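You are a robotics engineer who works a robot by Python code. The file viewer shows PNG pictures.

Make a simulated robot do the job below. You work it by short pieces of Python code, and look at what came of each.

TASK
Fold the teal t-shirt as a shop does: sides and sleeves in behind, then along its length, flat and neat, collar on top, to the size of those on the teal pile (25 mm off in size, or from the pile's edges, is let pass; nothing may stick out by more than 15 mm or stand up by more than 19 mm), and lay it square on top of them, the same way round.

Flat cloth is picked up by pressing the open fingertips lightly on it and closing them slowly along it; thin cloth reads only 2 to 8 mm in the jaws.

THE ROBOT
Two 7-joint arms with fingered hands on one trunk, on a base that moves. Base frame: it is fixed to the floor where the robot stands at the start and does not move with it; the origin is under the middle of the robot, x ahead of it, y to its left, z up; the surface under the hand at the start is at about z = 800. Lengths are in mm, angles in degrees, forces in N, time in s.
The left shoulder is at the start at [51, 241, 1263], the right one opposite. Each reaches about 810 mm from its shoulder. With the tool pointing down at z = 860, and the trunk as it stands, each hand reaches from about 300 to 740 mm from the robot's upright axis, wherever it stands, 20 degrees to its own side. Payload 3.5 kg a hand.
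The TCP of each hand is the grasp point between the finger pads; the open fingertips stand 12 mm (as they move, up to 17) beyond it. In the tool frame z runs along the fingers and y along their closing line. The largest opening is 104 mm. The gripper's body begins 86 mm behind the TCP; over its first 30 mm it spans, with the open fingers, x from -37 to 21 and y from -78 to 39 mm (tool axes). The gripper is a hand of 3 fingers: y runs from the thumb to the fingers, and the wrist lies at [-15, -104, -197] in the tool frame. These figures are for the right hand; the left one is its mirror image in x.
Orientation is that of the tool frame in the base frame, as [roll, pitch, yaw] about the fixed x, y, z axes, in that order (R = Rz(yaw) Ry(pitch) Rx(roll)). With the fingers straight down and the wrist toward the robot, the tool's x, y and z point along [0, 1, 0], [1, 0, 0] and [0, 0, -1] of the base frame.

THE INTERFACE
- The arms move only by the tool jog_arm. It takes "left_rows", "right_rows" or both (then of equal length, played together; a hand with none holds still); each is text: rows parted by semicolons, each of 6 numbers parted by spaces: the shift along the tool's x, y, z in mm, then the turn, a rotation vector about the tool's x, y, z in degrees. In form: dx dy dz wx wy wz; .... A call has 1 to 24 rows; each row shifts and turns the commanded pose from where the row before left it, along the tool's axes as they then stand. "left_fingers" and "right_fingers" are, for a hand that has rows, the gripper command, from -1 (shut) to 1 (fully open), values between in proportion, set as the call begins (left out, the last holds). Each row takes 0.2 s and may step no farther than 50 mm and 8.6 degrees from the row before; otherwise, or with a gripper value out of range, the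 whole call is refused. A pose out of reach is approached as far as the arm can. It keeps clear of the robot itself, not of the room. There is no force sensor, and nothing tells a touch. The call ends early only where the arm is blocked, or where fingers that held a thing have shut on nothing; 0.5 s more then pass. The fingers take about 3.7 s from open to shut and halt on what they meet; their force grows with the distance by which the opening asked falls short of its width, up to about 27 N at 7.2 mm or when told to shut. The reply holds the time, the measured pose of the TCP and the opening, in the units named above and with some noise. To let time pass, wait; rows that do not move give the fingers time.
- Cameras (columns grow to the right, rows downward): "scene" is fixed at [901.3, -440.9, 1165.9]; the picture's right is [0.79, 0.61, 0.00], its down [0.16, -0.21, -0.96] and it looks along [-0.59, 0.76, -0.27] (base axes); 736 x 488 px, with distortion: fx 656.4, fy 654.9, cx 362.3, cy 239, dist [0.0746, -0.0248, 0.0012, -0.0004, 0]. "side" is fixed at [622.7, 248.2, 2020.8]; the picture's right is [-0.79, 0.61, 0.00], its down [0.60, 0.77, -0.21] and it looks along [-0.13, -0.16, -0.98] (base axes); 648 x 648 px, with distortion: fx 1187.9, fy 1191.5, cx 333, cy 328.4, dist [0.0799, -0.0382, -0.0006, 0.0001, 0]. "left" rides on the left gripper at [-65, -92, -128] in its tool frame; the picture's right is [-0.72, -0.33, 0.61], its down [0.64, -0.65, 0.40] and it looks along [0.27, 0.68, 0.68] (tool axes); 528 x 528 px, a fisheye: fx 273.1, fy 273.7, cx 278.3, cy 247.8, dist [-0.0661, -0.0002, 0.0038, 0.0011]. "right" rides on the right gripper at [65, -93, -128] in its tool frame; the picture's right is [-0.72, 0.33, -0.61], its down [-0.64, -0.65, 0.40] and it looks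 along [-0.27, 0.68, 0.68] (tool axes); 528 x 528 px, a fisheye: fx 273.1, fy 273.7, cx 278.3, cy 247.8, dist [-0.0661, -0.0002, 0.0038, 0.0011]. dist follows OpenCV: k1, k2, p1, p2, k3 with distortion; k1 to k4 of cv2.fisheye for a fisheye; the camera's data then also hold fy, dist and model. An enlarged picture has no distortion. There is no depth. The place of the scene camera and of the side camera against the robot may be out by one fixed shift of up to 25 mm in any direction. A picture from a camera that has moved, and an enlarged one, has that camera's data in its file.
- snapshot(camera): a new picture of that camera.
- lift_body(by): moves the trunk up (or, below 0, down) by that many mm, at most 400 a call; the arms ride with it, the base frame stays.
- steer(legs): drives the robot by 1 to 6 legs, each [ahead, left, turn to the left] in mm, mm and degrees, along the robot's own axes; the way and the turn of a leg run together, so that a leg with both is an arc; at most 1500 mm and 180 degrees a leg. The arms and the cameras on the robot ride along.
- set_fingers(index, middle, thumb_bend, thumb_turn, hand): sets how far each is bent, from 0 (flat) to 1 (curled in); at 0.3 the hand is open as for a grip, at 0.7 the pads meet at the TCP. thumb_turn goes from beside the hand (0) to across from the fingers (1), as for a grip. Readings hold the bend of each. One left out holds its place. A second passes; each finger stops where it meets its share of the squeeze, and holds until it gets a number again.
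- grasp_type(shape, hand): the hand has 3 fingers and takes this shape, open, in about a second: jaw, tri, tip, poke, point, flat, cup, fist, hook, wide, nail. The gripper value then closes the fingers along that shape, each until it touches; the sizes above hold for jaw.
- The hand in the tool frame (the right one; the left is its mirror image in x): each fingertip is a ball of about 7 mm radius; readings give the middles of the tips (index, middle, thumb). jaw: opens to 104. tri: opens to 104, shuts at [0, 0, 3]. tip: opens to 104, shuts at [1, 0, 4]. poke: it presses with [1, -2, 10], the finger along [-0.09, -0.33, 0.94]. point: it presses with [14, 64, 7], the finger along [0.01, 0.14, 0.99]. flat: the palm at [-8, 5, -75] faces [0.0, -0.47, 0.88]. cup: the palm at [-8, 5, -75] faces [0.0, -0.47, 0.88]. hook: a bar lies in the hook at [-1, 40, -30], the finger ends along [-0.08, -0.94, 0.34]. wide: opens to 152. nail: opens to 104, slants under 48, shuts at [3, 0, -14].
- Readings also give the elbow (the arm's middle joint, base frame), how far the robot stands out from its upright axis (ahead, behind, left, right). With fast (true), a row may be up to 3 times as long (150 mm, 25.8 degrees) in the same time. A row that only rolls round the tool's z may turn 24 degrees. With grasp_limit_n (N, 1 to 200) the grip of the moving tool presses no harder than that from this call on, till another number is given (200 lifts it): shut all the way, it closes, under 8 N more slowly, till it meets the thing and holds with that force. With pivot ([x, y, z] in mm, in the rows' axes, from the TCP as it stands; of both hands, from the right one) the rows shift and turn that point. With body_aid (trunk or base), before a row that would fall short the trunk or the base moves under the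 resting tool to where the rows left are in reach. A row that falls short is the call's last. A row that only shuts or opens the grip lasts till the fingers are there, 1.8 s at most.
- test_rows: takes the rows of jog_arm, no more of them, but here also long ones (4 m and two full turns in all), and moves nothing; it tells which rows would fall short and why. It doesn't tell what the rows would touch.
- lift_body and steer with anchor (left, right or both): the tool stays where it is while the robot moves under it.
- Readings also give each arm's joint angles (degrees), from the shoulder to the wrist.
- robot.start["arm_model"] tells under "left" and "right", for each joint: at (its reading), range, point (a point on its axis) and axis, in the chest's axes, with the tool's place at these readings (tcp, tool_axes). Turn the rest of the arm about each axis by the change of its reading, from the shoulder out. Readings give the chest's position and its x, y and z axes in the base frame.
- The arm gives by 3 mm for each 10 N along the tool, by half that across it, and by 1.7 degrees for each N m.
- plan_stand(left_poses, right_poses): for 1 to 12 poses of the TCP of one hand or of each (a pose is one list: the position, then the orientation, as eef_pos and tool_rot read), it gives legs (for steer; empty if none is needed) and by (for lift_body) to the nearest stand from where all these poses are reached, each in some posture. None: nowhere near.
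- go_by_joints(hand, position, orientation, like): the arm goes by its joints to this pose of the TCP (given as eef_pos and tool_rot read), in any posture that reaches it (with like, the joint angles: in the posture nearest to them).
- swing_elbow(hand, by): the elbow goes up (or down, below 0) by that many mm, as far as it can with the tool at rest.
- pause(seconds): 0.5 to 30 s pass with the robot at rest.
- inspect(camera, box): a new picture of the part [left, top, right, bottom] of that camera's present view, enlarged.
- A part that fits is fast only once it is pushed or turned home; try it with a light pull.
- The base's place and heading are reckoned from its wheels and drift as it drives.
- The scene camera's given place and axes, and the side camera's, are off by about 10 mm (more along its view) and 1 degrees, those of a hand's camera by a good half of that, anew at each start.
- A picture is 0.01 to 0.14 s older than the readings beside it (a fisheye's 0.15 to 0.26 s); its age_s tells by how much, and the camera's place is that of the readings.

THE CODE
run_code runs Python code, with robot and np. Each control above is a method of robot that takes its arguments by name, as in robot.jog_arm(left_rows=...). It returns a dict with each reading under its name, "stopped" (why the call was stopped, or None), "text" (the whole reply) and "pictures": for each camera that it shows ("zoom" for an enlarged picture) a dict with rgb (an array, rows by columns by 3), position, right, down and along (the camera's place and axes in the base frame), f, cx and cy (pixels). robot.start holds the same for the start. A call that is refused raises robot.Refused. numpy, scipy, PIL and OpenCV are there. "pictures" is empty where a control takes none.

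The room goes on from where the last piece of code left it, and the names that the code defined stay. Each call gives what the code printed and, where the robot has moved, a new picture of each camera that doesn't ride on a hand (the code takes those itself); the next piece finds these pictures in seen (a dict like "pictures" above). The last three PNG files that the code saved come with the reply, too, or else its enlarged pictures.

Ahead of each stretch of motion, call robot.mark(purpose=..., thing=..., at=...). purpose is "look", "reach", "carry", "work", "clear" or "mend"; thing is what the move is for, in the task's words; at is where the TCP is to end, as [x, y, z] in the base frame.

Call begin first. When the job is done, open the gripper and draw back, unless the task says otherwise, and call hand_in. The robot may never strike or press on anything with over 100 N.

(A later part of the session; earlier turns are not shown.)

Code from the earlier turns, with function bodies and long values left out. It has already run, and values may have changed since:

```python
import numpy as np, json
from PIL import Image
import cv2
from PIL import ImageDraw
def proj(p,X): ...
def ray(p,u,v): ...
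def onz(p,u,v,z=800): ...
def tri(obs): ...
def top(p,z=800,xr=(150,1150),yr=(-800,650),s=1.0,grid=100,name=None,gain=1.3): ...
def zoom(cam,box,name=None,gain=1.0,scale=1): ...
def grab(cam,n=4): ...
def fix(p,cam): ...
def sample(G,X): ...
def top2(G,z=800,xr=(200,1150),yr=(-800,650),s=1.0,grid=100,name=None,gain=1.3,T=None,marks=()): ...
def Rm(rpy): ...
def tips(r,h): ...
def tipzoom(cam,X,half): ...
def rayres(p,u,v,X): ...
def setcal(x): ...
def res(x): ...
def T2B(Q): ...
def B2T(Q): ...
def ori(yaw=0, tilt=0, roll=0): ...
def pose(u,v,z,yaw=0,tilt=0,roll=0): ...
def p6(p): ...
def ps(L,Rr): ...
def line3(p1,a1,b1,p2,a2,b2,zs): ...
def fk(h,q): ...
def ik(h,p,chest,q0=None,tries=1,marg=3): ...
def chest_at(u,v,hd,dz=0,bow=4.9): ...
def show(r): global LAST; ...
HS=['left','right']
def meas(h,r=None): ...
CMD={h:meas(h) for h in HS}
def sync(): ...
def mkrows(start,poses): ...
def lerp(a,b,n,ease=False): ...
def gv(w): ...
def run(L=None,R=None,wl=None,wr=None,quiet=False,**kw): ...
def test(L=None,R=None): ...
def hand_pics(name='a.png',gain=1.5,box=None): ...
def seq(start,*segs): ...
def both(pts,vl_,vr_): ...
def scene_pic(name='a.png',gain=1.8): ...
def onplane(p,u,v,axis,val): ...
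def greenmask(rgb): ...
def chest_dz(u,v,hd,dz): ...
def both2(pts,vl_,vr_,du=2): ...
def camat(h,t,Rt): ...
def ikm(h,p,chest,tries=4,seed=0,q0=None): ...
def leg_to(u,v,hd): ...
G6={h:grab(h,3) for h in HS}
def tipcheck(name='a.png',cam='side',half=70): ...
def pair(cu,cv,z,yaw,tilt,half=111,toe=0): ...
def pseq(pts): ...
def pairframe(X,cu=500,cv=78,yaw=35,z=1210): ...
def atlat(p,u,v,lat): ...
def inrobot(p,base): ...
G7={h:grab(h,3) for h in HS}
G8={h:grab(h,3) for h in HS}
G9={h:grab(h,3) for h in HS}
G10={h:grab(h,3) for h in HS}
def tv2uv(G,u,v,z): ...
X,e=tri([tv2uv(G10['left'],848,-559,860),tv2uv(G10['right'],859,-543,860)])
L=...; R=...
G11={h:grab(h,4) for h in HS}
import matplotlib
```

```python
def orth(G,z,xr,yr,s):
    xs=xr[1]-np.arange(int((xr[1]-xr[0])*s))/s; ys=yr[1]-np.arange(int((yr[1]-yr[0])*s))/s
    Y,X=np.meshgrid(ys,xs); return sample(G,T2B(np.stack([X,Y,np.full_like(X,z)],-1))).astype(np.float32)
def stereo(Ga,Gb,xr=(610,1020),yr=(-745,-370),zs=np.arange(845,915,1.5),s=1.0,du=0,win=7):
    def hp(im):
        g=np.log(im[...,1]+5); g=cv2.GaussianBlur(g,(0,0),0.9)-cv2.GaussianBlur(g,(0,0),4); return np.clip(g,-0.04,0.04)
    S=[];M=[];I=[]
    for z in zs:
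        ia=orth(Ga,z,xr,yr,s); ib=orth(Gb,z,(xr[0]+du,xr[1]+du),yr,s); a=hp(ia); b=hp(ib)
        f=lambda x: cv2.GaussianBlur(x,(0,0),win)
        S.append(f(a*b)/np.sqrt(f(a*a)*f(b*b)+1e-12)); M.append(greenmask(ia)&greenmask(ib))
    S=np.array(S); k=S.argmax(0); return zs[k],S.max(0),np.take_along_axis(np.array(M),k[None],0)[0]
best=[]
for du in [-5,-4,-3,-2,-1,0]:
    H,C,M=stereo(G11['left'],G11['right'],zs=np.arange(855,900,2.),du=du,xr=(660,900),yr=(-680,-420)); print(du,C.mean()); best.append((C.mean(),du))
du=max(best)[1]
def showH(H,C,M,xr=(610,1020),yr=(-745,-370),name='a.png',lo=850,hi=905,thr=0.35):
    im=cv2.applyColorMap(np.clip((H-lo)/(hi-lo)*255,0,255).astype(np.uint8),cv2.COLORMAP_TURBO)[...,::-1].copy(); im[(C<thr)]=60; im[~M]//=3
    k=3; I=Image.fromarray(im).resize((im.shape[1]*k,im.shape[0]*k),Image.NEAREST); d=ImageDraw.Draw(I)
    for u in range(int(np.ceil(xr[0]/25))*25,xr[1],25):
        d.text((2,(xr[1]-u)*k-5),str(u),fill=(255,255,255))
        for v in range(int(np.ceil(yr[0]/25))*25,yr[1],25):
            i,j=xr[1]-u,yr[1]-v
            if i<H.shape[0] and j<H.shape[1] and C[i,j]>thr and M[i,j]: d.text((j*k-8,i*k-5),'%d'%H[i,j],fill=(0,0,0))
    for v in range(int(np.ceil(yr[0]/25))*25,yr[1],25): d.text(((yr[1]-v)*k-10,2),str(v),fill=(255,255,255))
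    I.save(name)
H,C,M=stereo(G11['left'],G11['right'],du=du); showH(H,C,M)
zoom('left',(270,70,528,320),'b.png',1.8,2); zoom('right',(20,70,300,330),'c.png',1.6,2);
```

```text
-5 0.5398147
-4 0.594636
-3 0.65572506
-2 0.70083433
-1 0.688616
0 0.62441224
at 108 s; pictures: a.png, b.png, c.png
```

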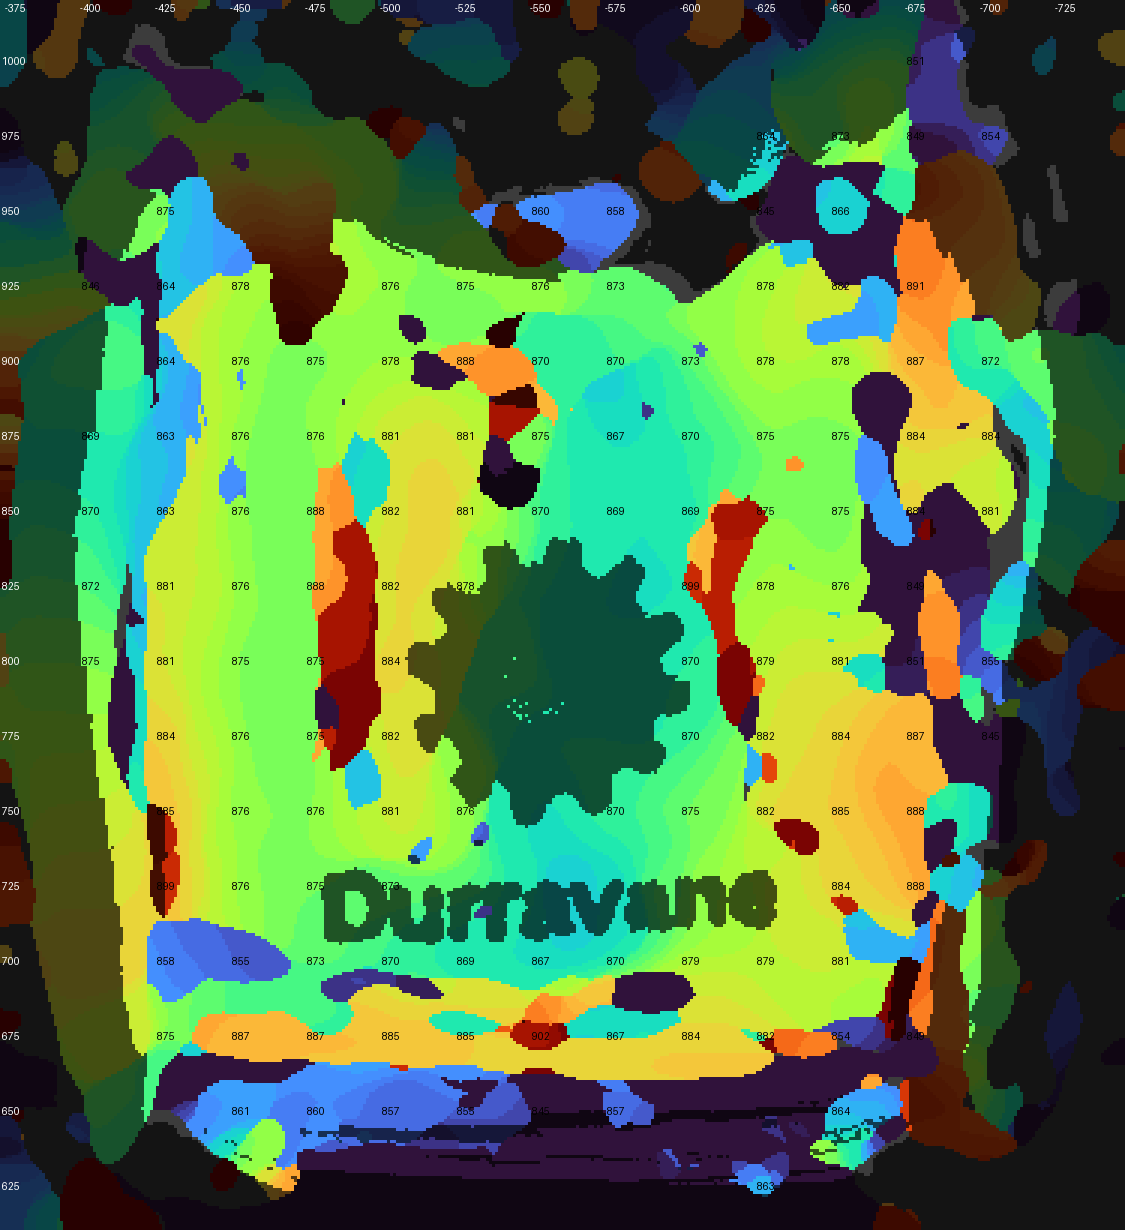

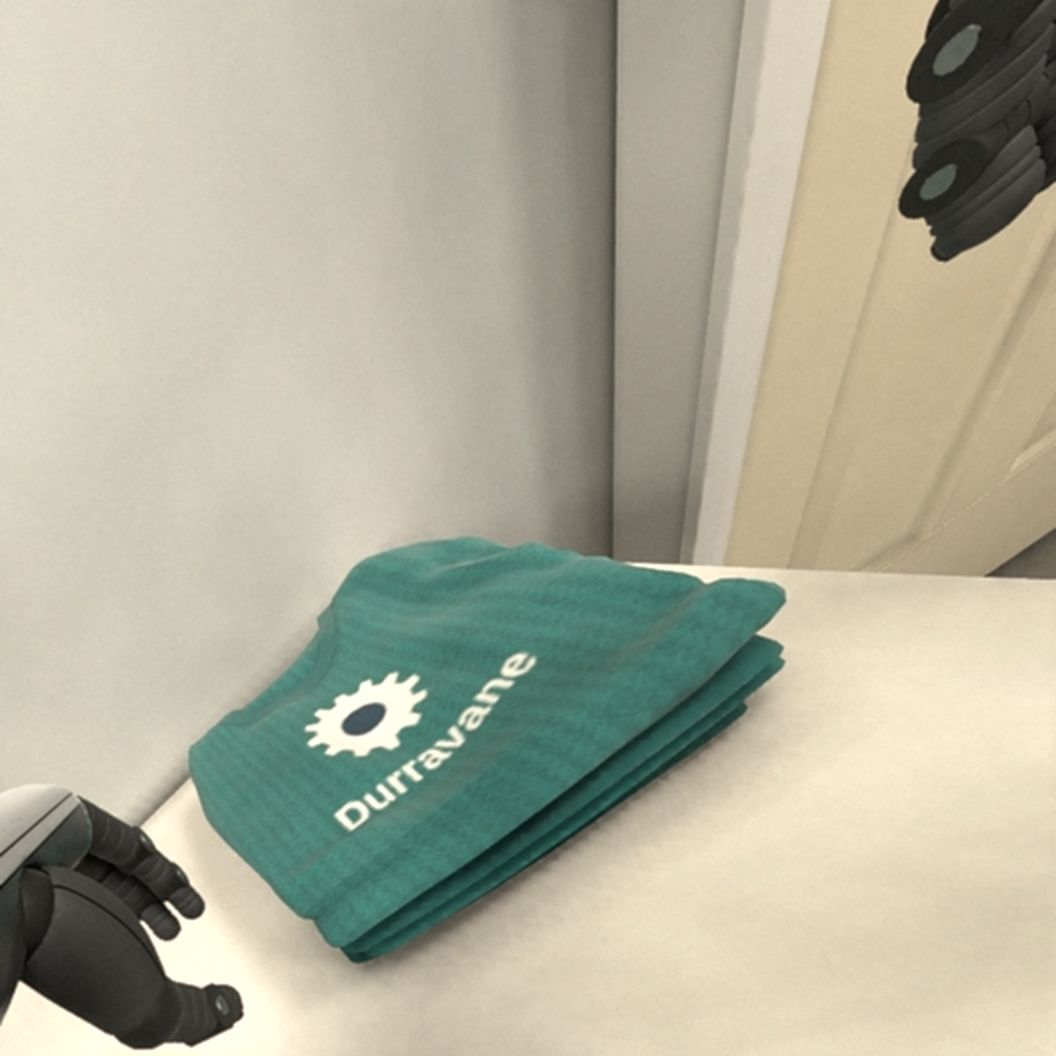

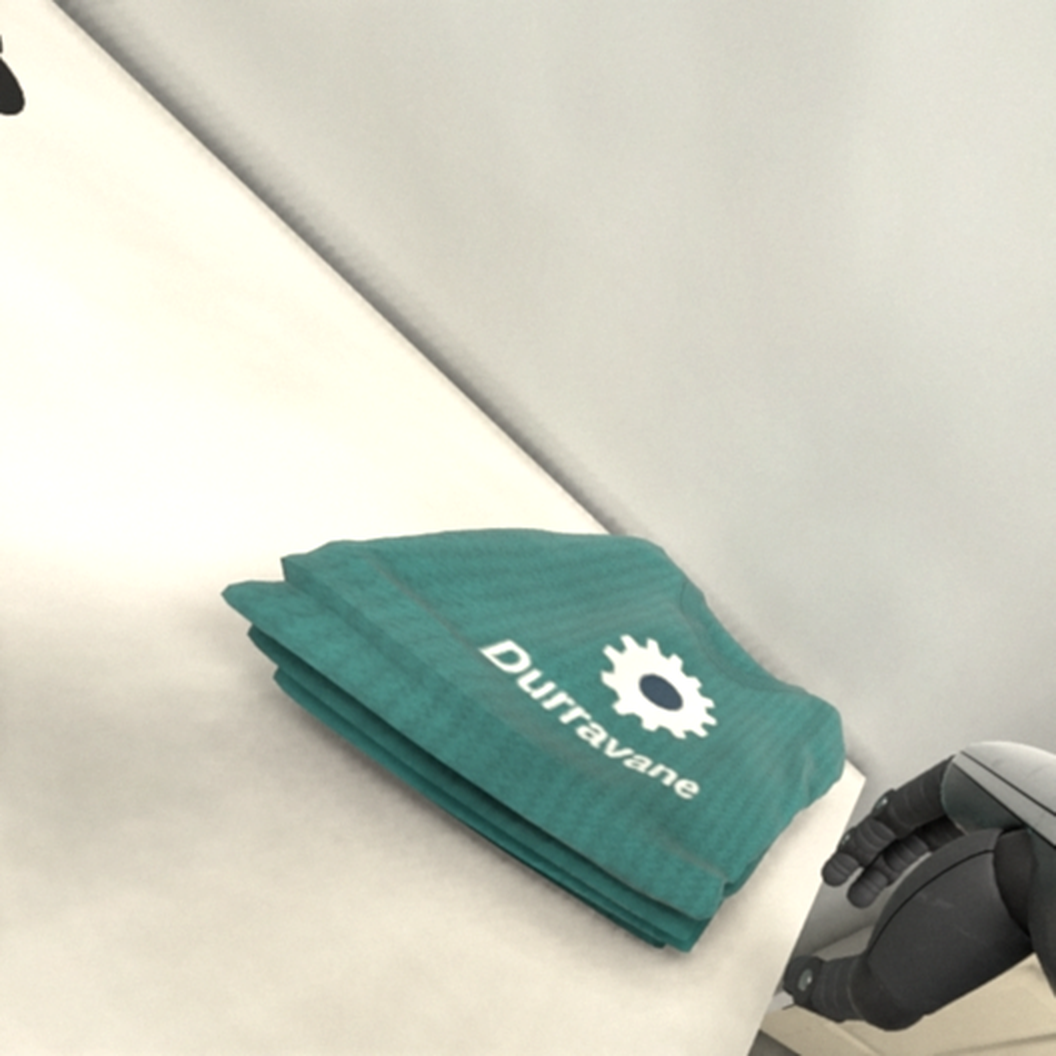

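```python
robot.mark(purpose='mend',thing='spread sides of the folded teal t-shirt',at=[float(a) for a in T2B([810,-790,855])])
L=seq(CMD['left'],(pose(700,-330,930,-25,17),5),(pose(800,-320,855,-50,28),6)); R=seq(CMD['right'],(pose(705,-775,930,25,17),5),(pose(810,-795,855,50,28),6))
test(L,R)
r=run(L,R)
hand_pics('c.png',1.6)
Zl=fix(zoom('left',(230,60,528,360),'a.png',1.9,2),'left'); Zr=fix(zoom('right',(20,60,320,360),'b.png',1.7,2),'right')
```

```text
every row is in reach
left fingertips at the last pose, as now bent (base frame): [[838.0, -268.0, 863.0], [850.0, -256.0, 863.0], [809.0, -231.0, 839.0]]
right fingertips at the last pose, as now bent (base frame): [[887.0, -695.0, 862.0], [901.0, -705.0, 862.0], [866.0, -736.0, 839.0]]
left T [ 799.3 -319.7  854.3] rot [151.9, 0.1, 45.3] w 37.2 q [100.6, 36.8, -133.7, 60.5, 37.1, 31.3, 60.6] elb [ 462. -130. 1134.] tips [[-5.7, 24.8, 3.7], [11.4, 25.1, 4.6], [-1.0, -26.6, 2.8]]
right T [ 810.1 -794.7  854.5] rot [152.0, -0.3, 145.2] w 38.9 q [63.4, 29.6, -32.6, 42.5, 103.9, -56.7, -74.4] elb [ 428. -910. 1009.] tips [[5.4, 24.5, 3.8], [-11.1, 24.9, 4.4], [-0.8, -26.0, 3.4]]
stopped None t 111.1 base [165.6, -516.8, 4.6] chest [ 182. -530. 1154.] bow 10.0 [-249.0, 505.0]
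at 111 s; pictures: scene, side, c.png, a.png, b.png
```

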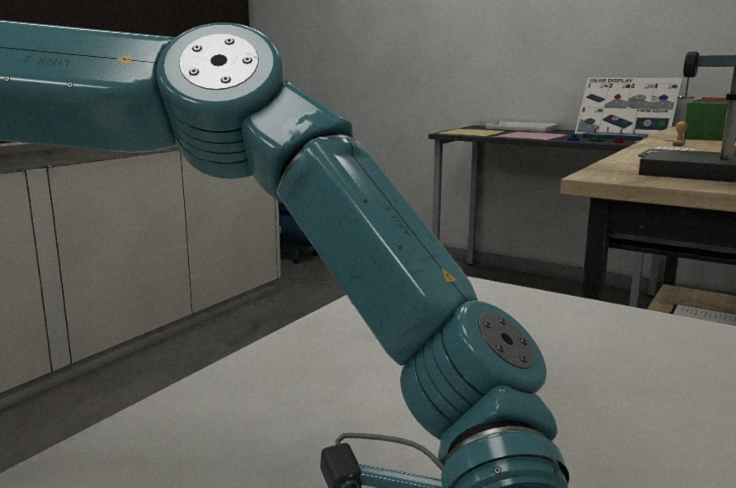

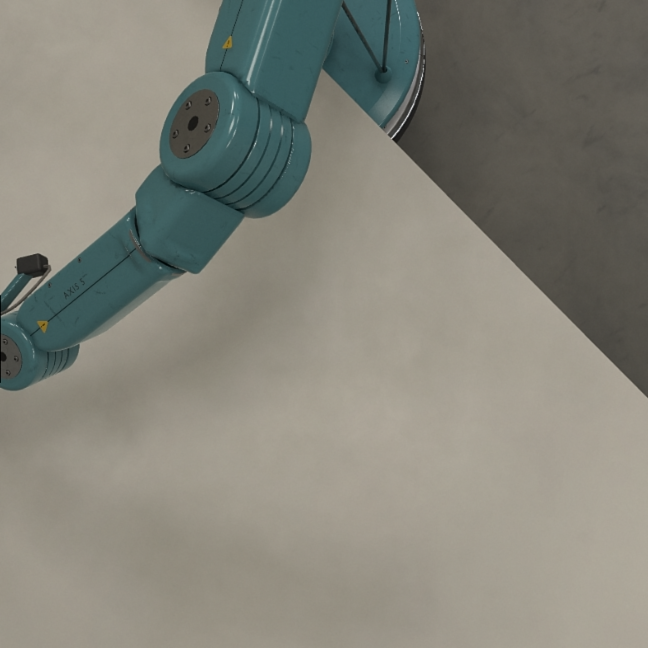

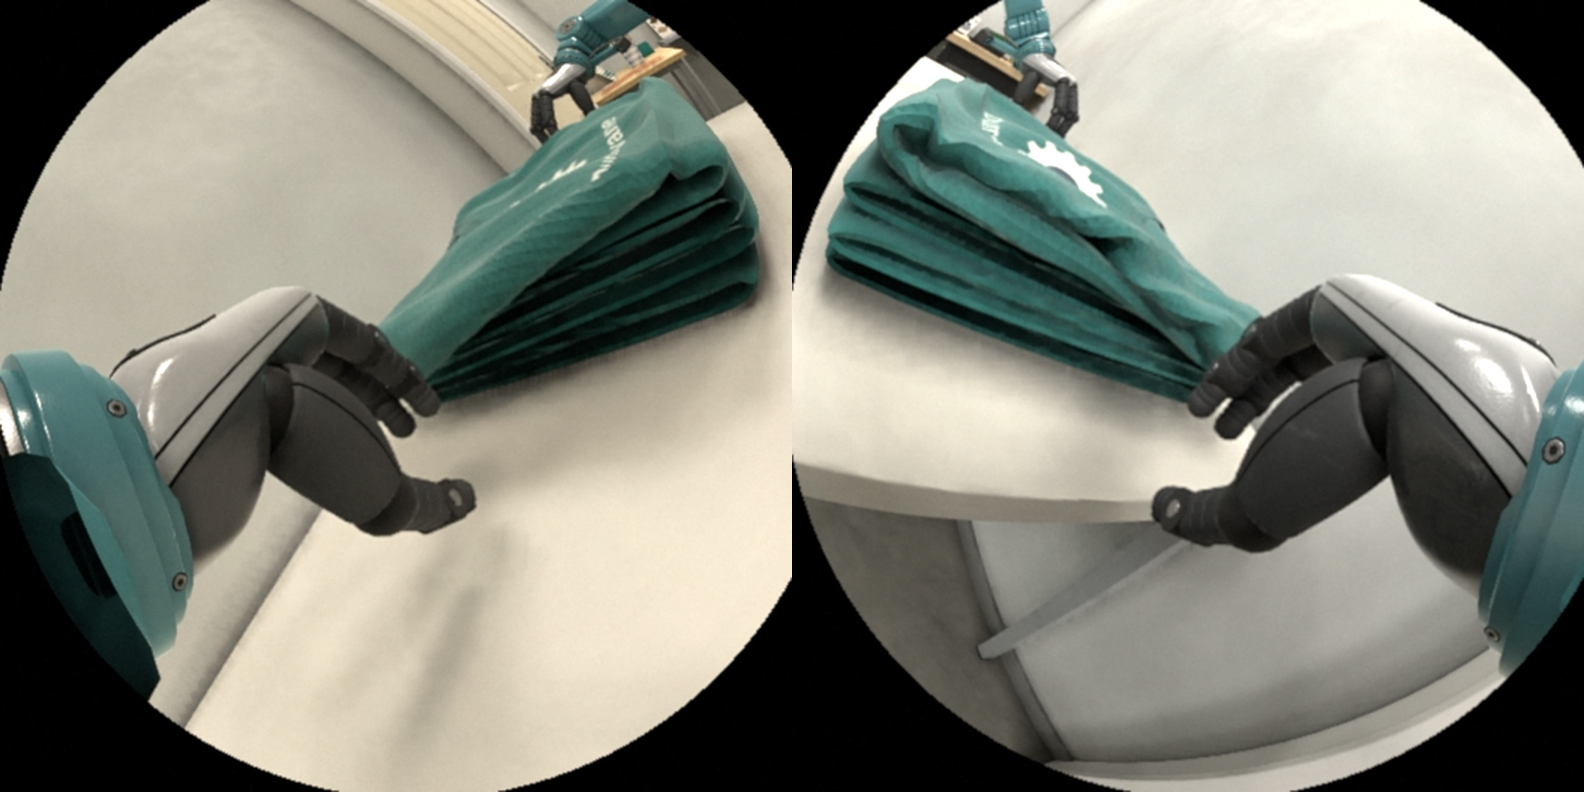

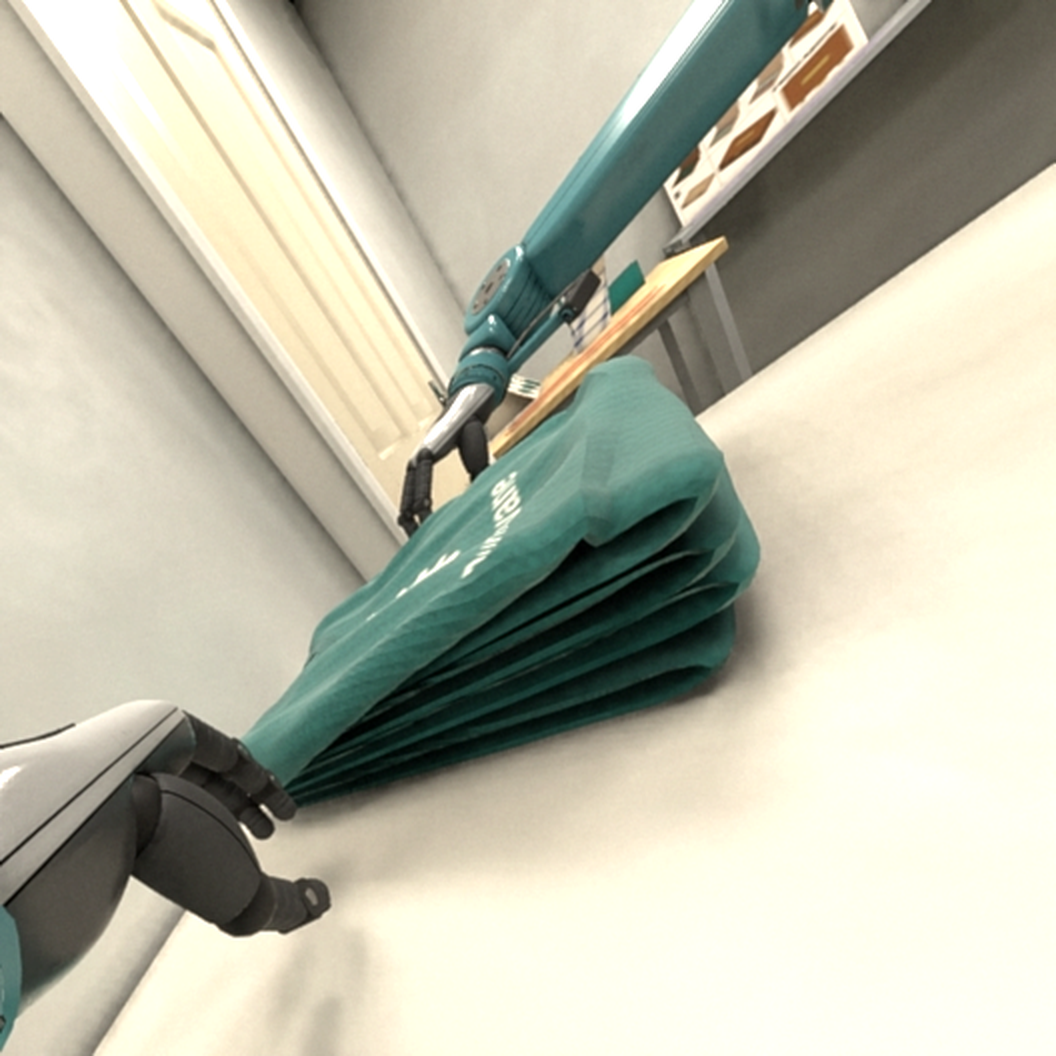

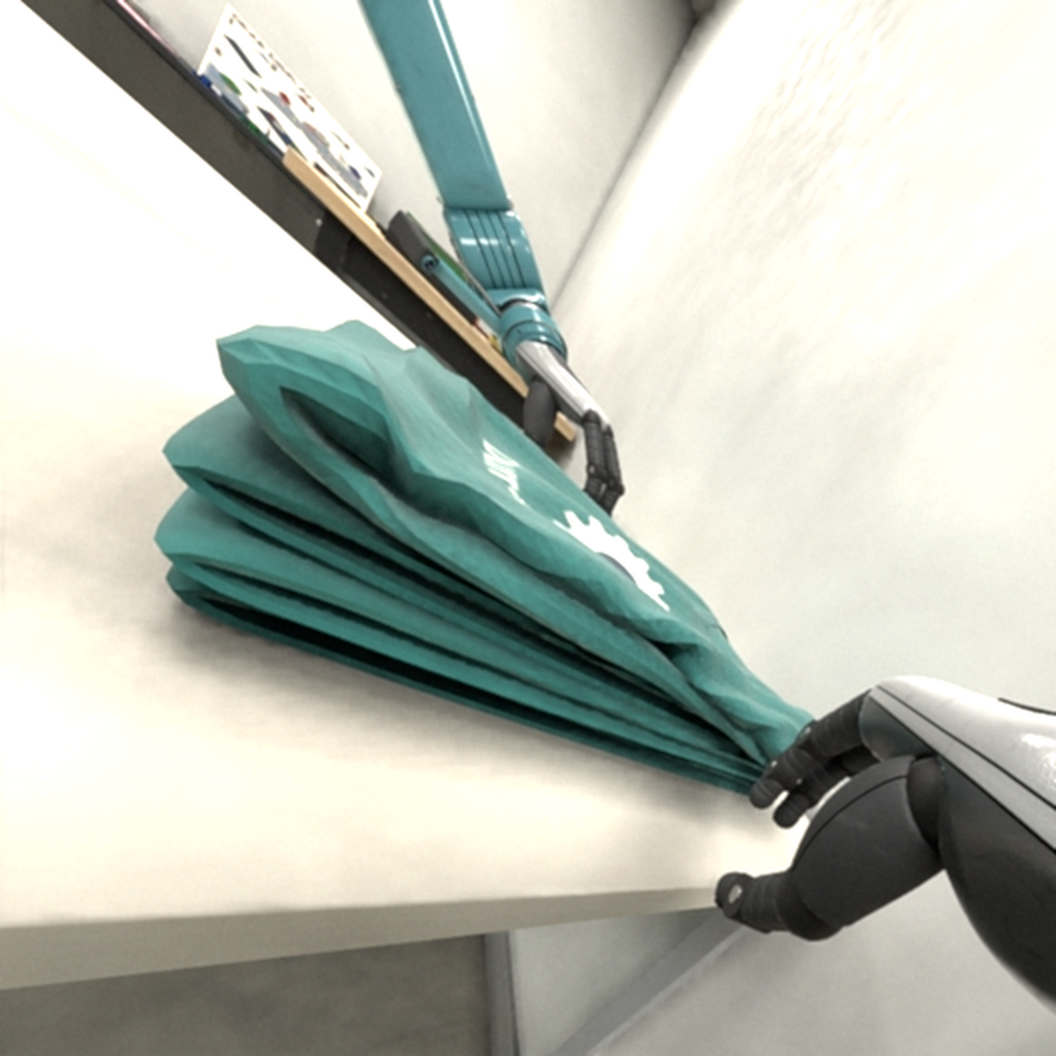

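```python
import inspect as _i
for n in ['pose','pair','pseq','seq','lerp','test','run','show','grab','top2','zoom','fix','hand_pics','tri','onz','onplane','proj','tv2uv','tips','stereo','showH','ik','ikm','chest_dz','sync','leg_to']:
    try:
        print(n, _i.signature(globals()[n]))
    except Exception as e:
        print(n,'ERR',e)
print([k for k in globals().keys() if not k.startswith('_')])
print(LAST['text'] if isinstance(LAST,dict) and 'text' in LAST else LAST)
G=hand_pics('now.png')
```

```text
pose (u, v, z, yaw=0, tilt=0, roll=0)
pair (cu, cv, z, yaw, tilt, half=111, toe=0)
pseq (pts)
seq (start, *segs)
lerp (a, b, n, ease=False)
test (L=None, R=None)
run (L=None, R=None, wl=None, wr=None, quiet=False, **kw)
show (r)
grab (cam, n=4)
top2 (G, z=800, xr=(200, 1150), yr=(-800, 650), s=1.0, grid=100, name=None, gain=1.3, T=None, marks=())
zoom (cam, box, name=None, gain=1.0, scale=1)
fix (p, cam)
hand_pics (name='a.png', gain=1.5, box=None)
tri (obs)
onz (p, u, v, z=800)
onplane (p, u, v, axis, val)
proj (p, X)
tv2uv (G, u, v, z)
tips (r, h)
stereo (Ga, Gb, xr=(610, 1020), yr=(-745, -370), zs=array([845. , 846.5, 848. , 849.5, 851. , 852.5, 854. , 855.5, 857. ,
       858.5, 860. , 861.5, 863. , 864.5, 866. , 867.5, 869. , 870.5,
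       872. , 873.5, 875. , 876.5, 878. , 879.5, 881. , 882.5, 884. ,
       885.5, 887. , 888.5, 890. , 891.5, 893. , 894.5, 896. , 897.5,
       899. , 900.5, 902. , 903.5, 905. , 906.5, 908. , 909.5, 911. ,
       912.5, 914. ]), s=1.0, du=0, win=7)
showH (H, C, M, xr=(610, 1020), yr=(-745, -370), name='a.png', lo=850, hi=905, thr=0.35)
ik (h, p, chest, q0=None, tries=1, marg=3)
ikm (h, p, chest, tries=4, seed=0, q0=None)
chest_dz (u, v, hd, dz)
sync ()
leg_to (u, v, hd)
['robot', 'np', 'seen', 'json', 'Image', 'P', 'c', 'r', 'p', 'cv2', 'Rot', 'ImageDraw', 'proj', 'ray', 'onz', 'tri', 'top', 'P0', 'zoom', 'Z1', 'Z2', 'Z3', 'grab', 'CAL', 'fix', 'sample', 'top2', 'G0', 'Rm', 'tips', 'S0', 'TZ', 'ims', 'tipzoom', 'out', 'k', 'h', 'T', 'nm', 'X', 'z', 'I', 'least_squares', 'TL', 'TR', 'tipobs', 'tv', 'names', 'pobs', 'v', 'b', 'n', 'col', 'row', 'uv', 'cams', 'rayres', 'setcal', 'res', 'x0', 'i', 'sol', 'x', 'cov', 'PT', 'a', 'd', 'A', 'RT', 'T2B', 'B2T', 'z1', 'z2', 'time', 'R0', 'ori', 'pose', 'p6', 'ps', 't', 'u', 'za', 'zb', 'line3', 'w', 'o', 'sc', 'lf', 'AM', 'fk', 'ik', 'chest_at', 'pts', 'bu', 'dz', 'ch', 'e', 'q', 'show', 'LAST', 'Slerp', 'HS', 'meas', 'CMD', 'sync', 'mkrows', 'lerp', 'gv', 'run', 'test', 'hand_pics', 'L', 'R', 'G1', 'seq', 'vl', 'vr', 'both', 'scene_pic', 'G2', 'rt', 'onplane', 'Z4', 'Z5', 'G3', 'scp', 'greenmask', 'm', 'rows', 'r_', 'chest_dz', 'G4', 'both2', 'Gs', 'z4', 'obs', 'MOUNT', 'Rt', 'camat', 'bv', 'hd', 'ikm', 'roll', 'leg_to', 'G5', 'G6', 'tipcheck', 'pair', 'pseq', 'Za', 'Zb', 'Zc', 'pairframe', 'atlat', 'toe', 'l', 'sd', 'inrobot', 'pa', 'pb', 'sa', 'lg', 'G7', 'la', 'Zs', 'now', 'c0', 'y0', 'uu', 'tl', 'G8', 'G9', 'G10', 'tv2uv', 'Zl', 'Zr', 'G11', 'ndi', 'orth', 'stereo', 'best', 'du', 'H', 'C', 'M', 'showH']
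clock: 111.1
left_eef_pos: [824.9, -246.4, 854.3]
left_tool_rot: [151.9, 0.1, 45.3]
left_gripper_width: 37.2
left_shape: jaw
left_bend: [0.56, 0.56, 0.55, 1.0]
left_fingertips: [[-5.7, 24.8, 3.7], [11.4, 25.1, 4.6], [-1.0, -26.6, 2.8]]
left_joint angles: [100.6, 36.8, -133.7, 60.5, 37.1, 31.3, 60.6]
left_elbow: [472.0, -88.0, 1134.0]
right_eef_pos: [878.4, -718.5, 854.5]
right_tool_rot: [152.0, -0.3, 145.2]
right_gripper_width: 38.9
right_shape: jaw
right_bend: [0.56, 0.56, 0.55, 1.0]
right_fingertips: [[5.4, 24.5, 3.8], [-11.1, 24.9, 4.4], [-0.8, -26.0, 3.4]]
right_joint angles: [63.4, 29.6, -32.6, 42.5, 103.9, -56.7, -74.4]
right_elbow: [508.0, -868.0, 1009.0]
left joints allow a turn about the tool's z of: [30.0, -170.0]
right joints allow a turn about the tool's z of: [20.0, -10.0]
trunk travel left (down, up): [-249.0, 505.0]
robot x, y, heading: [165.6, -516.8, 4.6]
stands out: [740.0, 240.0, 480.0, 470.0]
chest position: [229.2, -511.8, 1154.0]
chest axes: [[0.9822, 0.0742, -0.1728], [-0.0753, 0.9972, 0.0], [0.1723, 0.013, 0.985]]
at 111 s; pictures: now.png
```

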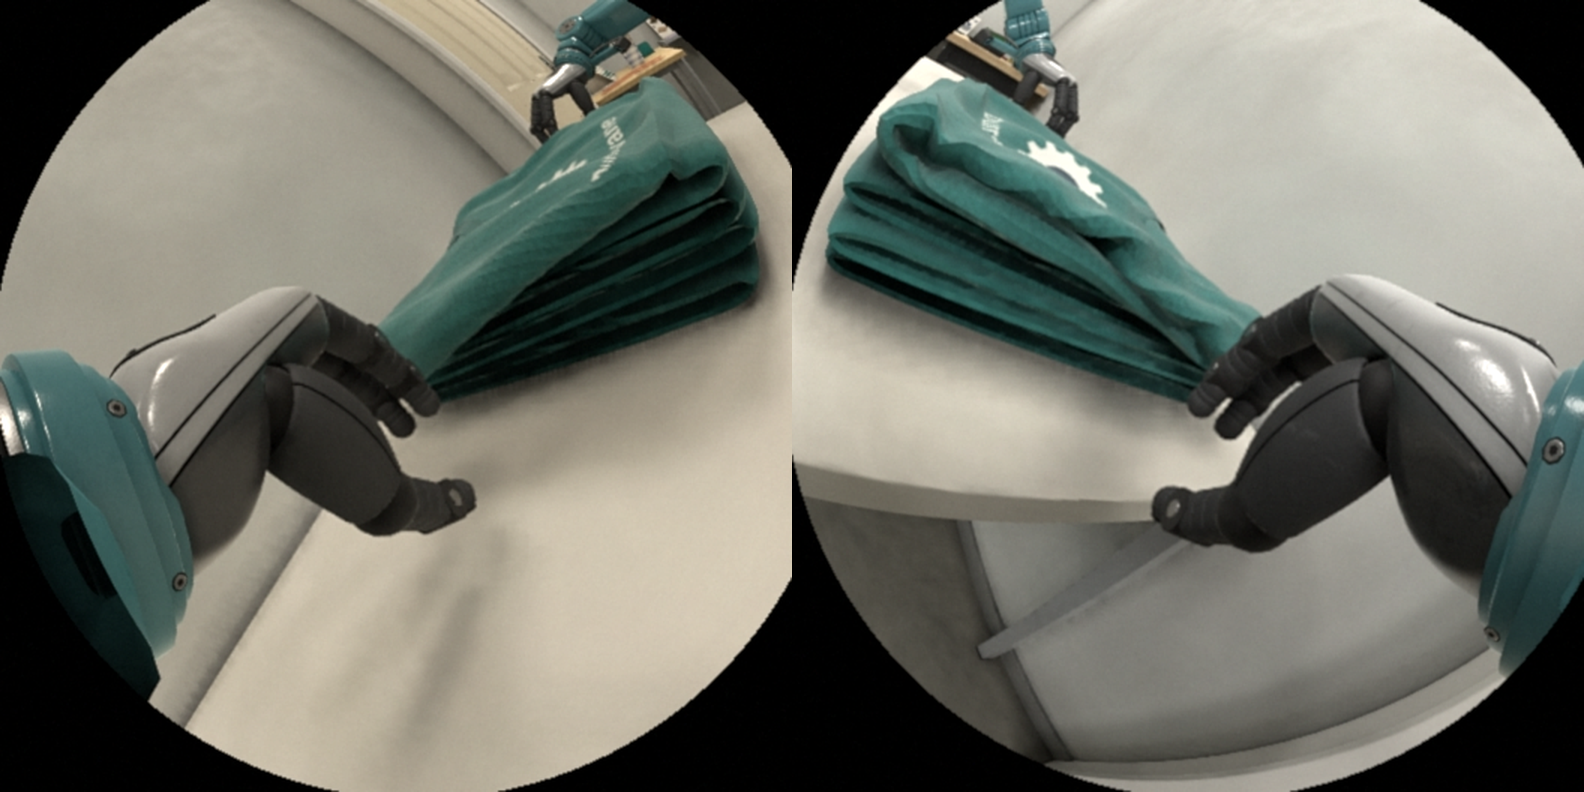

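```python
Zl=zoom('left',[230,40,520,290],'zl.png',gain=2.0,scale=2)
Zr=zoom('right',[10,40,330,290],'zr.png',gain=2.0,scale=2)
print(type(G11), G11.keys() if isinstance(G11,dict) else len(G11))
ims=[]
for k in ['left','right']:
    try:
        im=top2(G11[k],z=877,xr=(580,1050),yr=(-790,-330),s=1.6,grid=50,T=T2B,name=None,gain=1.8)
        ims.append(np.array(im))
    except Exception as e:
        print(e)
if ims: Image.fromarray(np.hstack(ims)).save('top.png')
```

```text
<class 'dict'> dict_keys(['left', 'right'])
at 111 s; pictures: zl.png, zr.png, top.png
```

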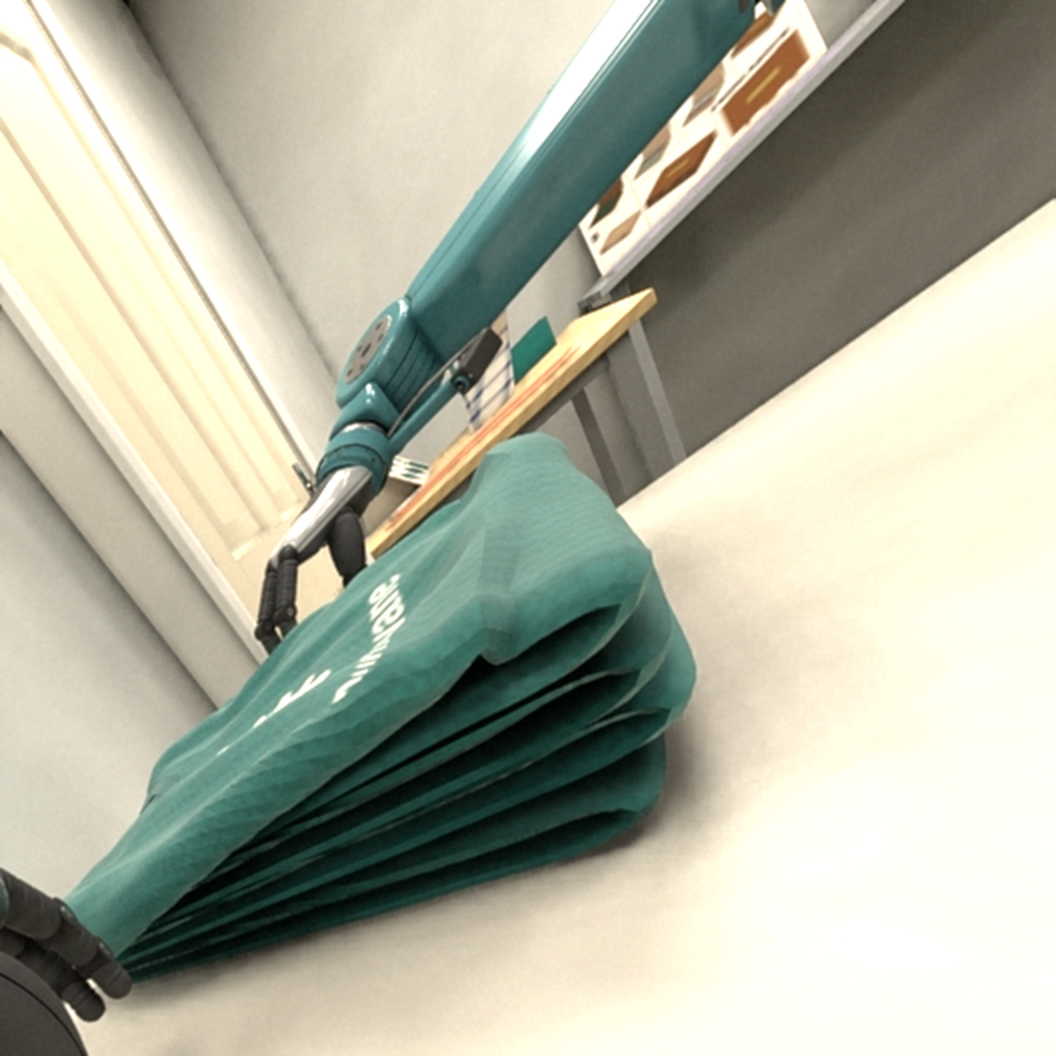

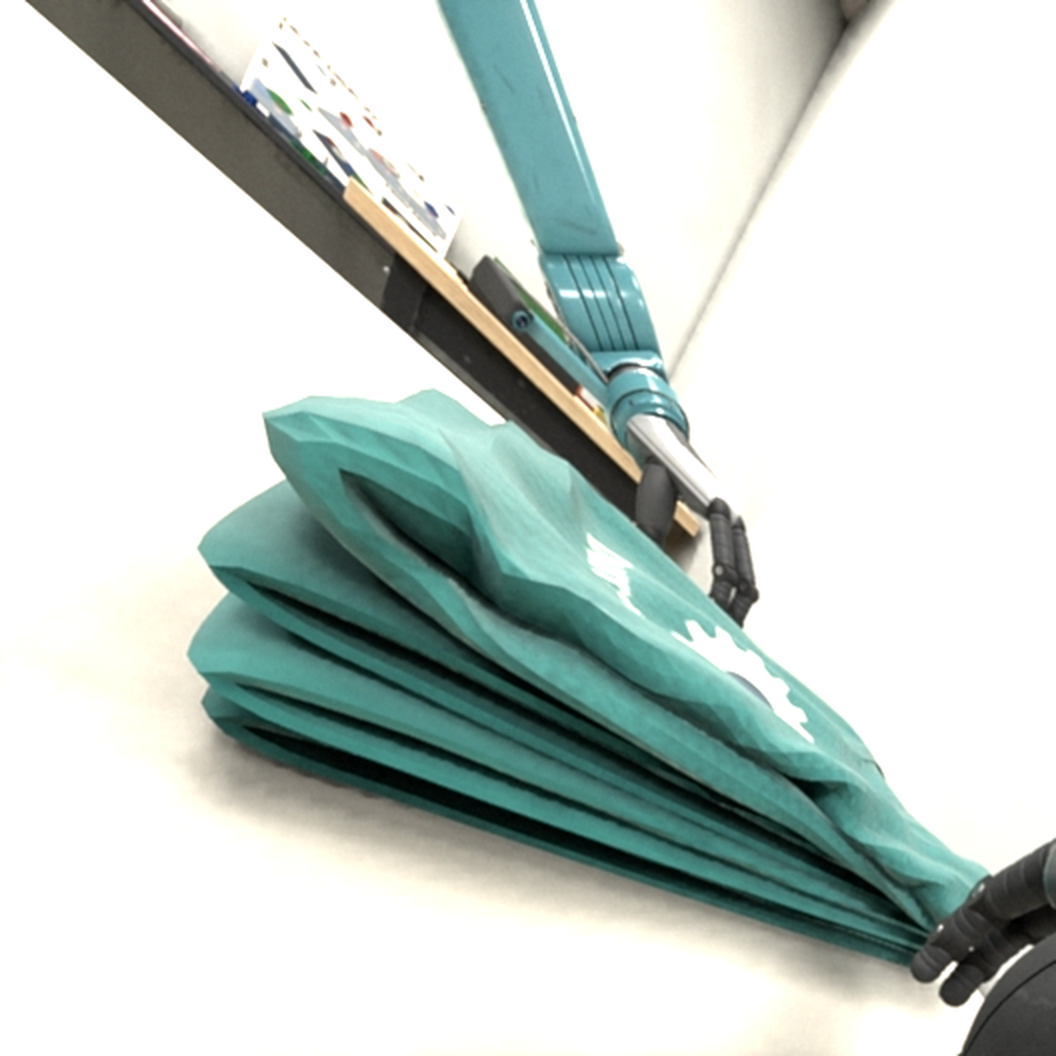

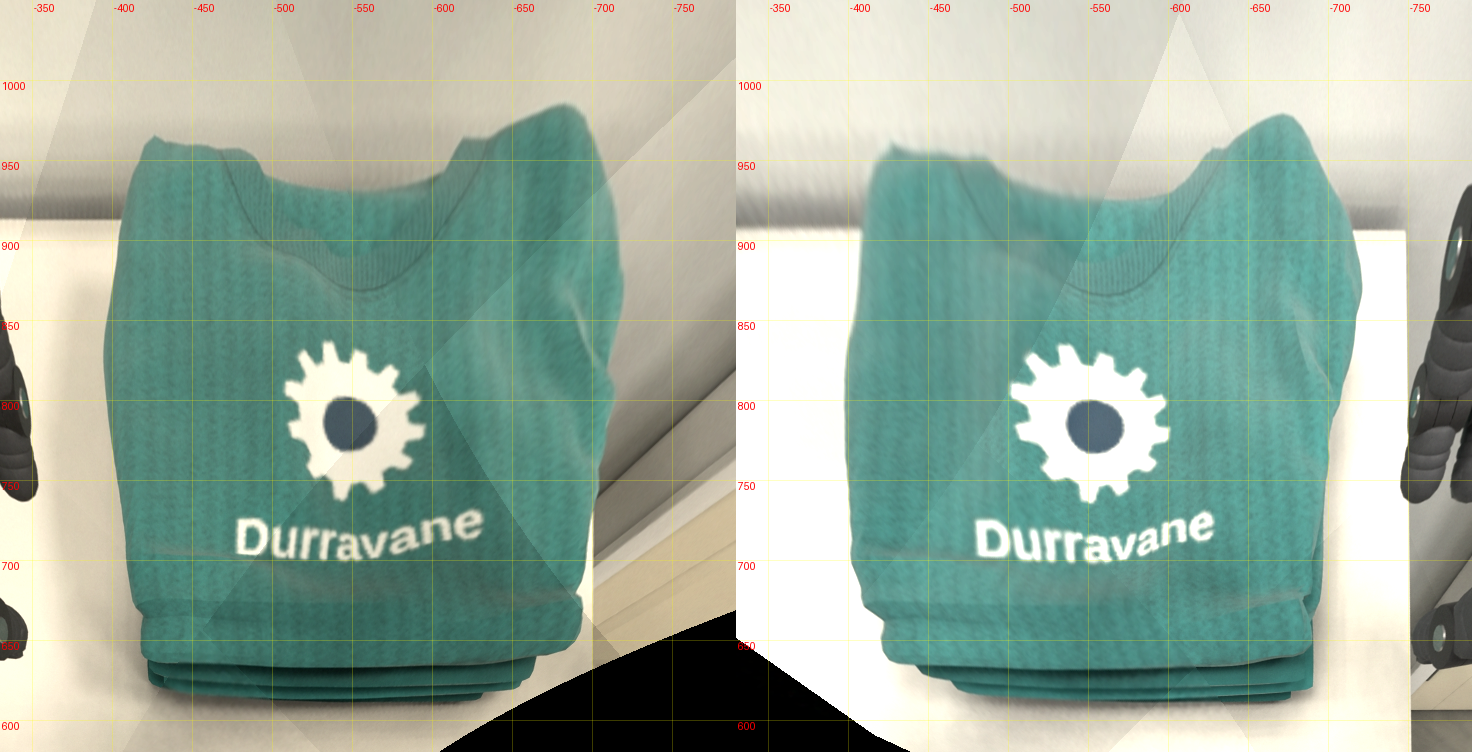

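```python
for nm_ in ['G5','G6','G7','G8','G9','G10','G11','Gs','G4']:
    g=globals()[nm_]
    if isinstance(g,dict):
        ks=list(g.keys())
        print(nm_,ks[:12], [np.round(np.array(g[k]['position']),0).tolist() for k in ks if isinstance(g[k],dict) and 'position' in g[k]])
    else: print(nm_,type(g))
def showG(gs,name,gain=1.6,sc=1.4):
    rows=[]
    for g in gs:
        rows.append(np.hstack([cv2.resize(np.clip(np.array(g[k]['rgb'],float)*gain,0,255).astype(np.uint8),None,fx=sc,fy=sc,interpolation=cv2.INTER_CUBIC) for k in ['left','right']]))
    Image.fromarray(np.vstack(rows)).save(name)
try:
    showG([G8,G9],'h1.png'); showG([G10,G11],'h2.png')
except Exception as e: print('ERR',e)
import os
print(sorted([(round(os.path.getmtime(f)),f) for f in os.listdir('.') if f.endswith('.png')]))
```

```text
G5 ['left', 'right'] []
G6 ['left', 'right'] []
G7 ['left', 'right'] []
G8 ['left', 'right'] []
G9 ['left', 'right'] []
G10 ['left', 'right'] []
G11 ['left', 'right'] []
Gs ['base', 'tiles', 'cam'] [[623.0, 248.0, 2021.0]]
G4 ['left', 'right'] []
ERR 'rgb'
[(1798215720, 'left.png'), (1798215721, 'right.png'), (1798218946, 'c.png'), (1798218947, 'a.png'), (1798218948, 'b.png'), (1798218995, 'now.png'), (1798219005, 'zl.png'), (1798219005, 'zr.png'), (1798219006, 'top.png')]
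at 111 s; pictures: none, as the robot has not moved
```

```python
print(G8['left'].keys(), G8['left']['base'].keys())
def showG(gs,name,gain=1.6,sc=1.4):
    rows=[]
    for g in gs:
        rows.append(np.hstack([cv2.resize(np.clip(np.array(g[k]['base']['rgb'],float)*gain,0,255).astype(np.uint8),None,fx=sc,fy=sc,interpolation=cv2.INTER_CUBIC) for k in ['left','right']]))
    Image.fromarray(np.vstack(rows)).save(name)
showG([G6,G7],'h0.png');showG([G8,G9],'h1.png'); showG([G10,G11],'h2.png')
for nm_ in ['G6','G7','G8','G9','G10','G11']:
    print(nm_,[np.round(B2T@np.array(globals()[nm_][k]['base']['position']),0) for k in ['left','right']])
```

```text
dict_keys(['base', 'tiles', 'cam']) dict_keys(['position', 'right', 'down', 'along', 'f', 'cx', 'cy', 'fy', 'dist', 'model', 'age_s', 'rgb'])
Traceback (most recent call last):
  File "code63", line 9, in <module>
    print(nm_,[np.round(B2T@np.array(globals()[nm_][k]['base']['position']),0) for k in ['left','right']])
                        ~~~^~~~~~~~~~~~~~~~~~~~~~~~~~~~~~~~~~~~~~~~~~~~~~~~
ValueError: matmul: Input operand 0 does not have enough dimensions (has 0, gufunc core with signature (n?,k),(k,m?)->(n?,m?) requires 1)
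at 111 s; pictures: h0.png, h1.png, h2.png
```

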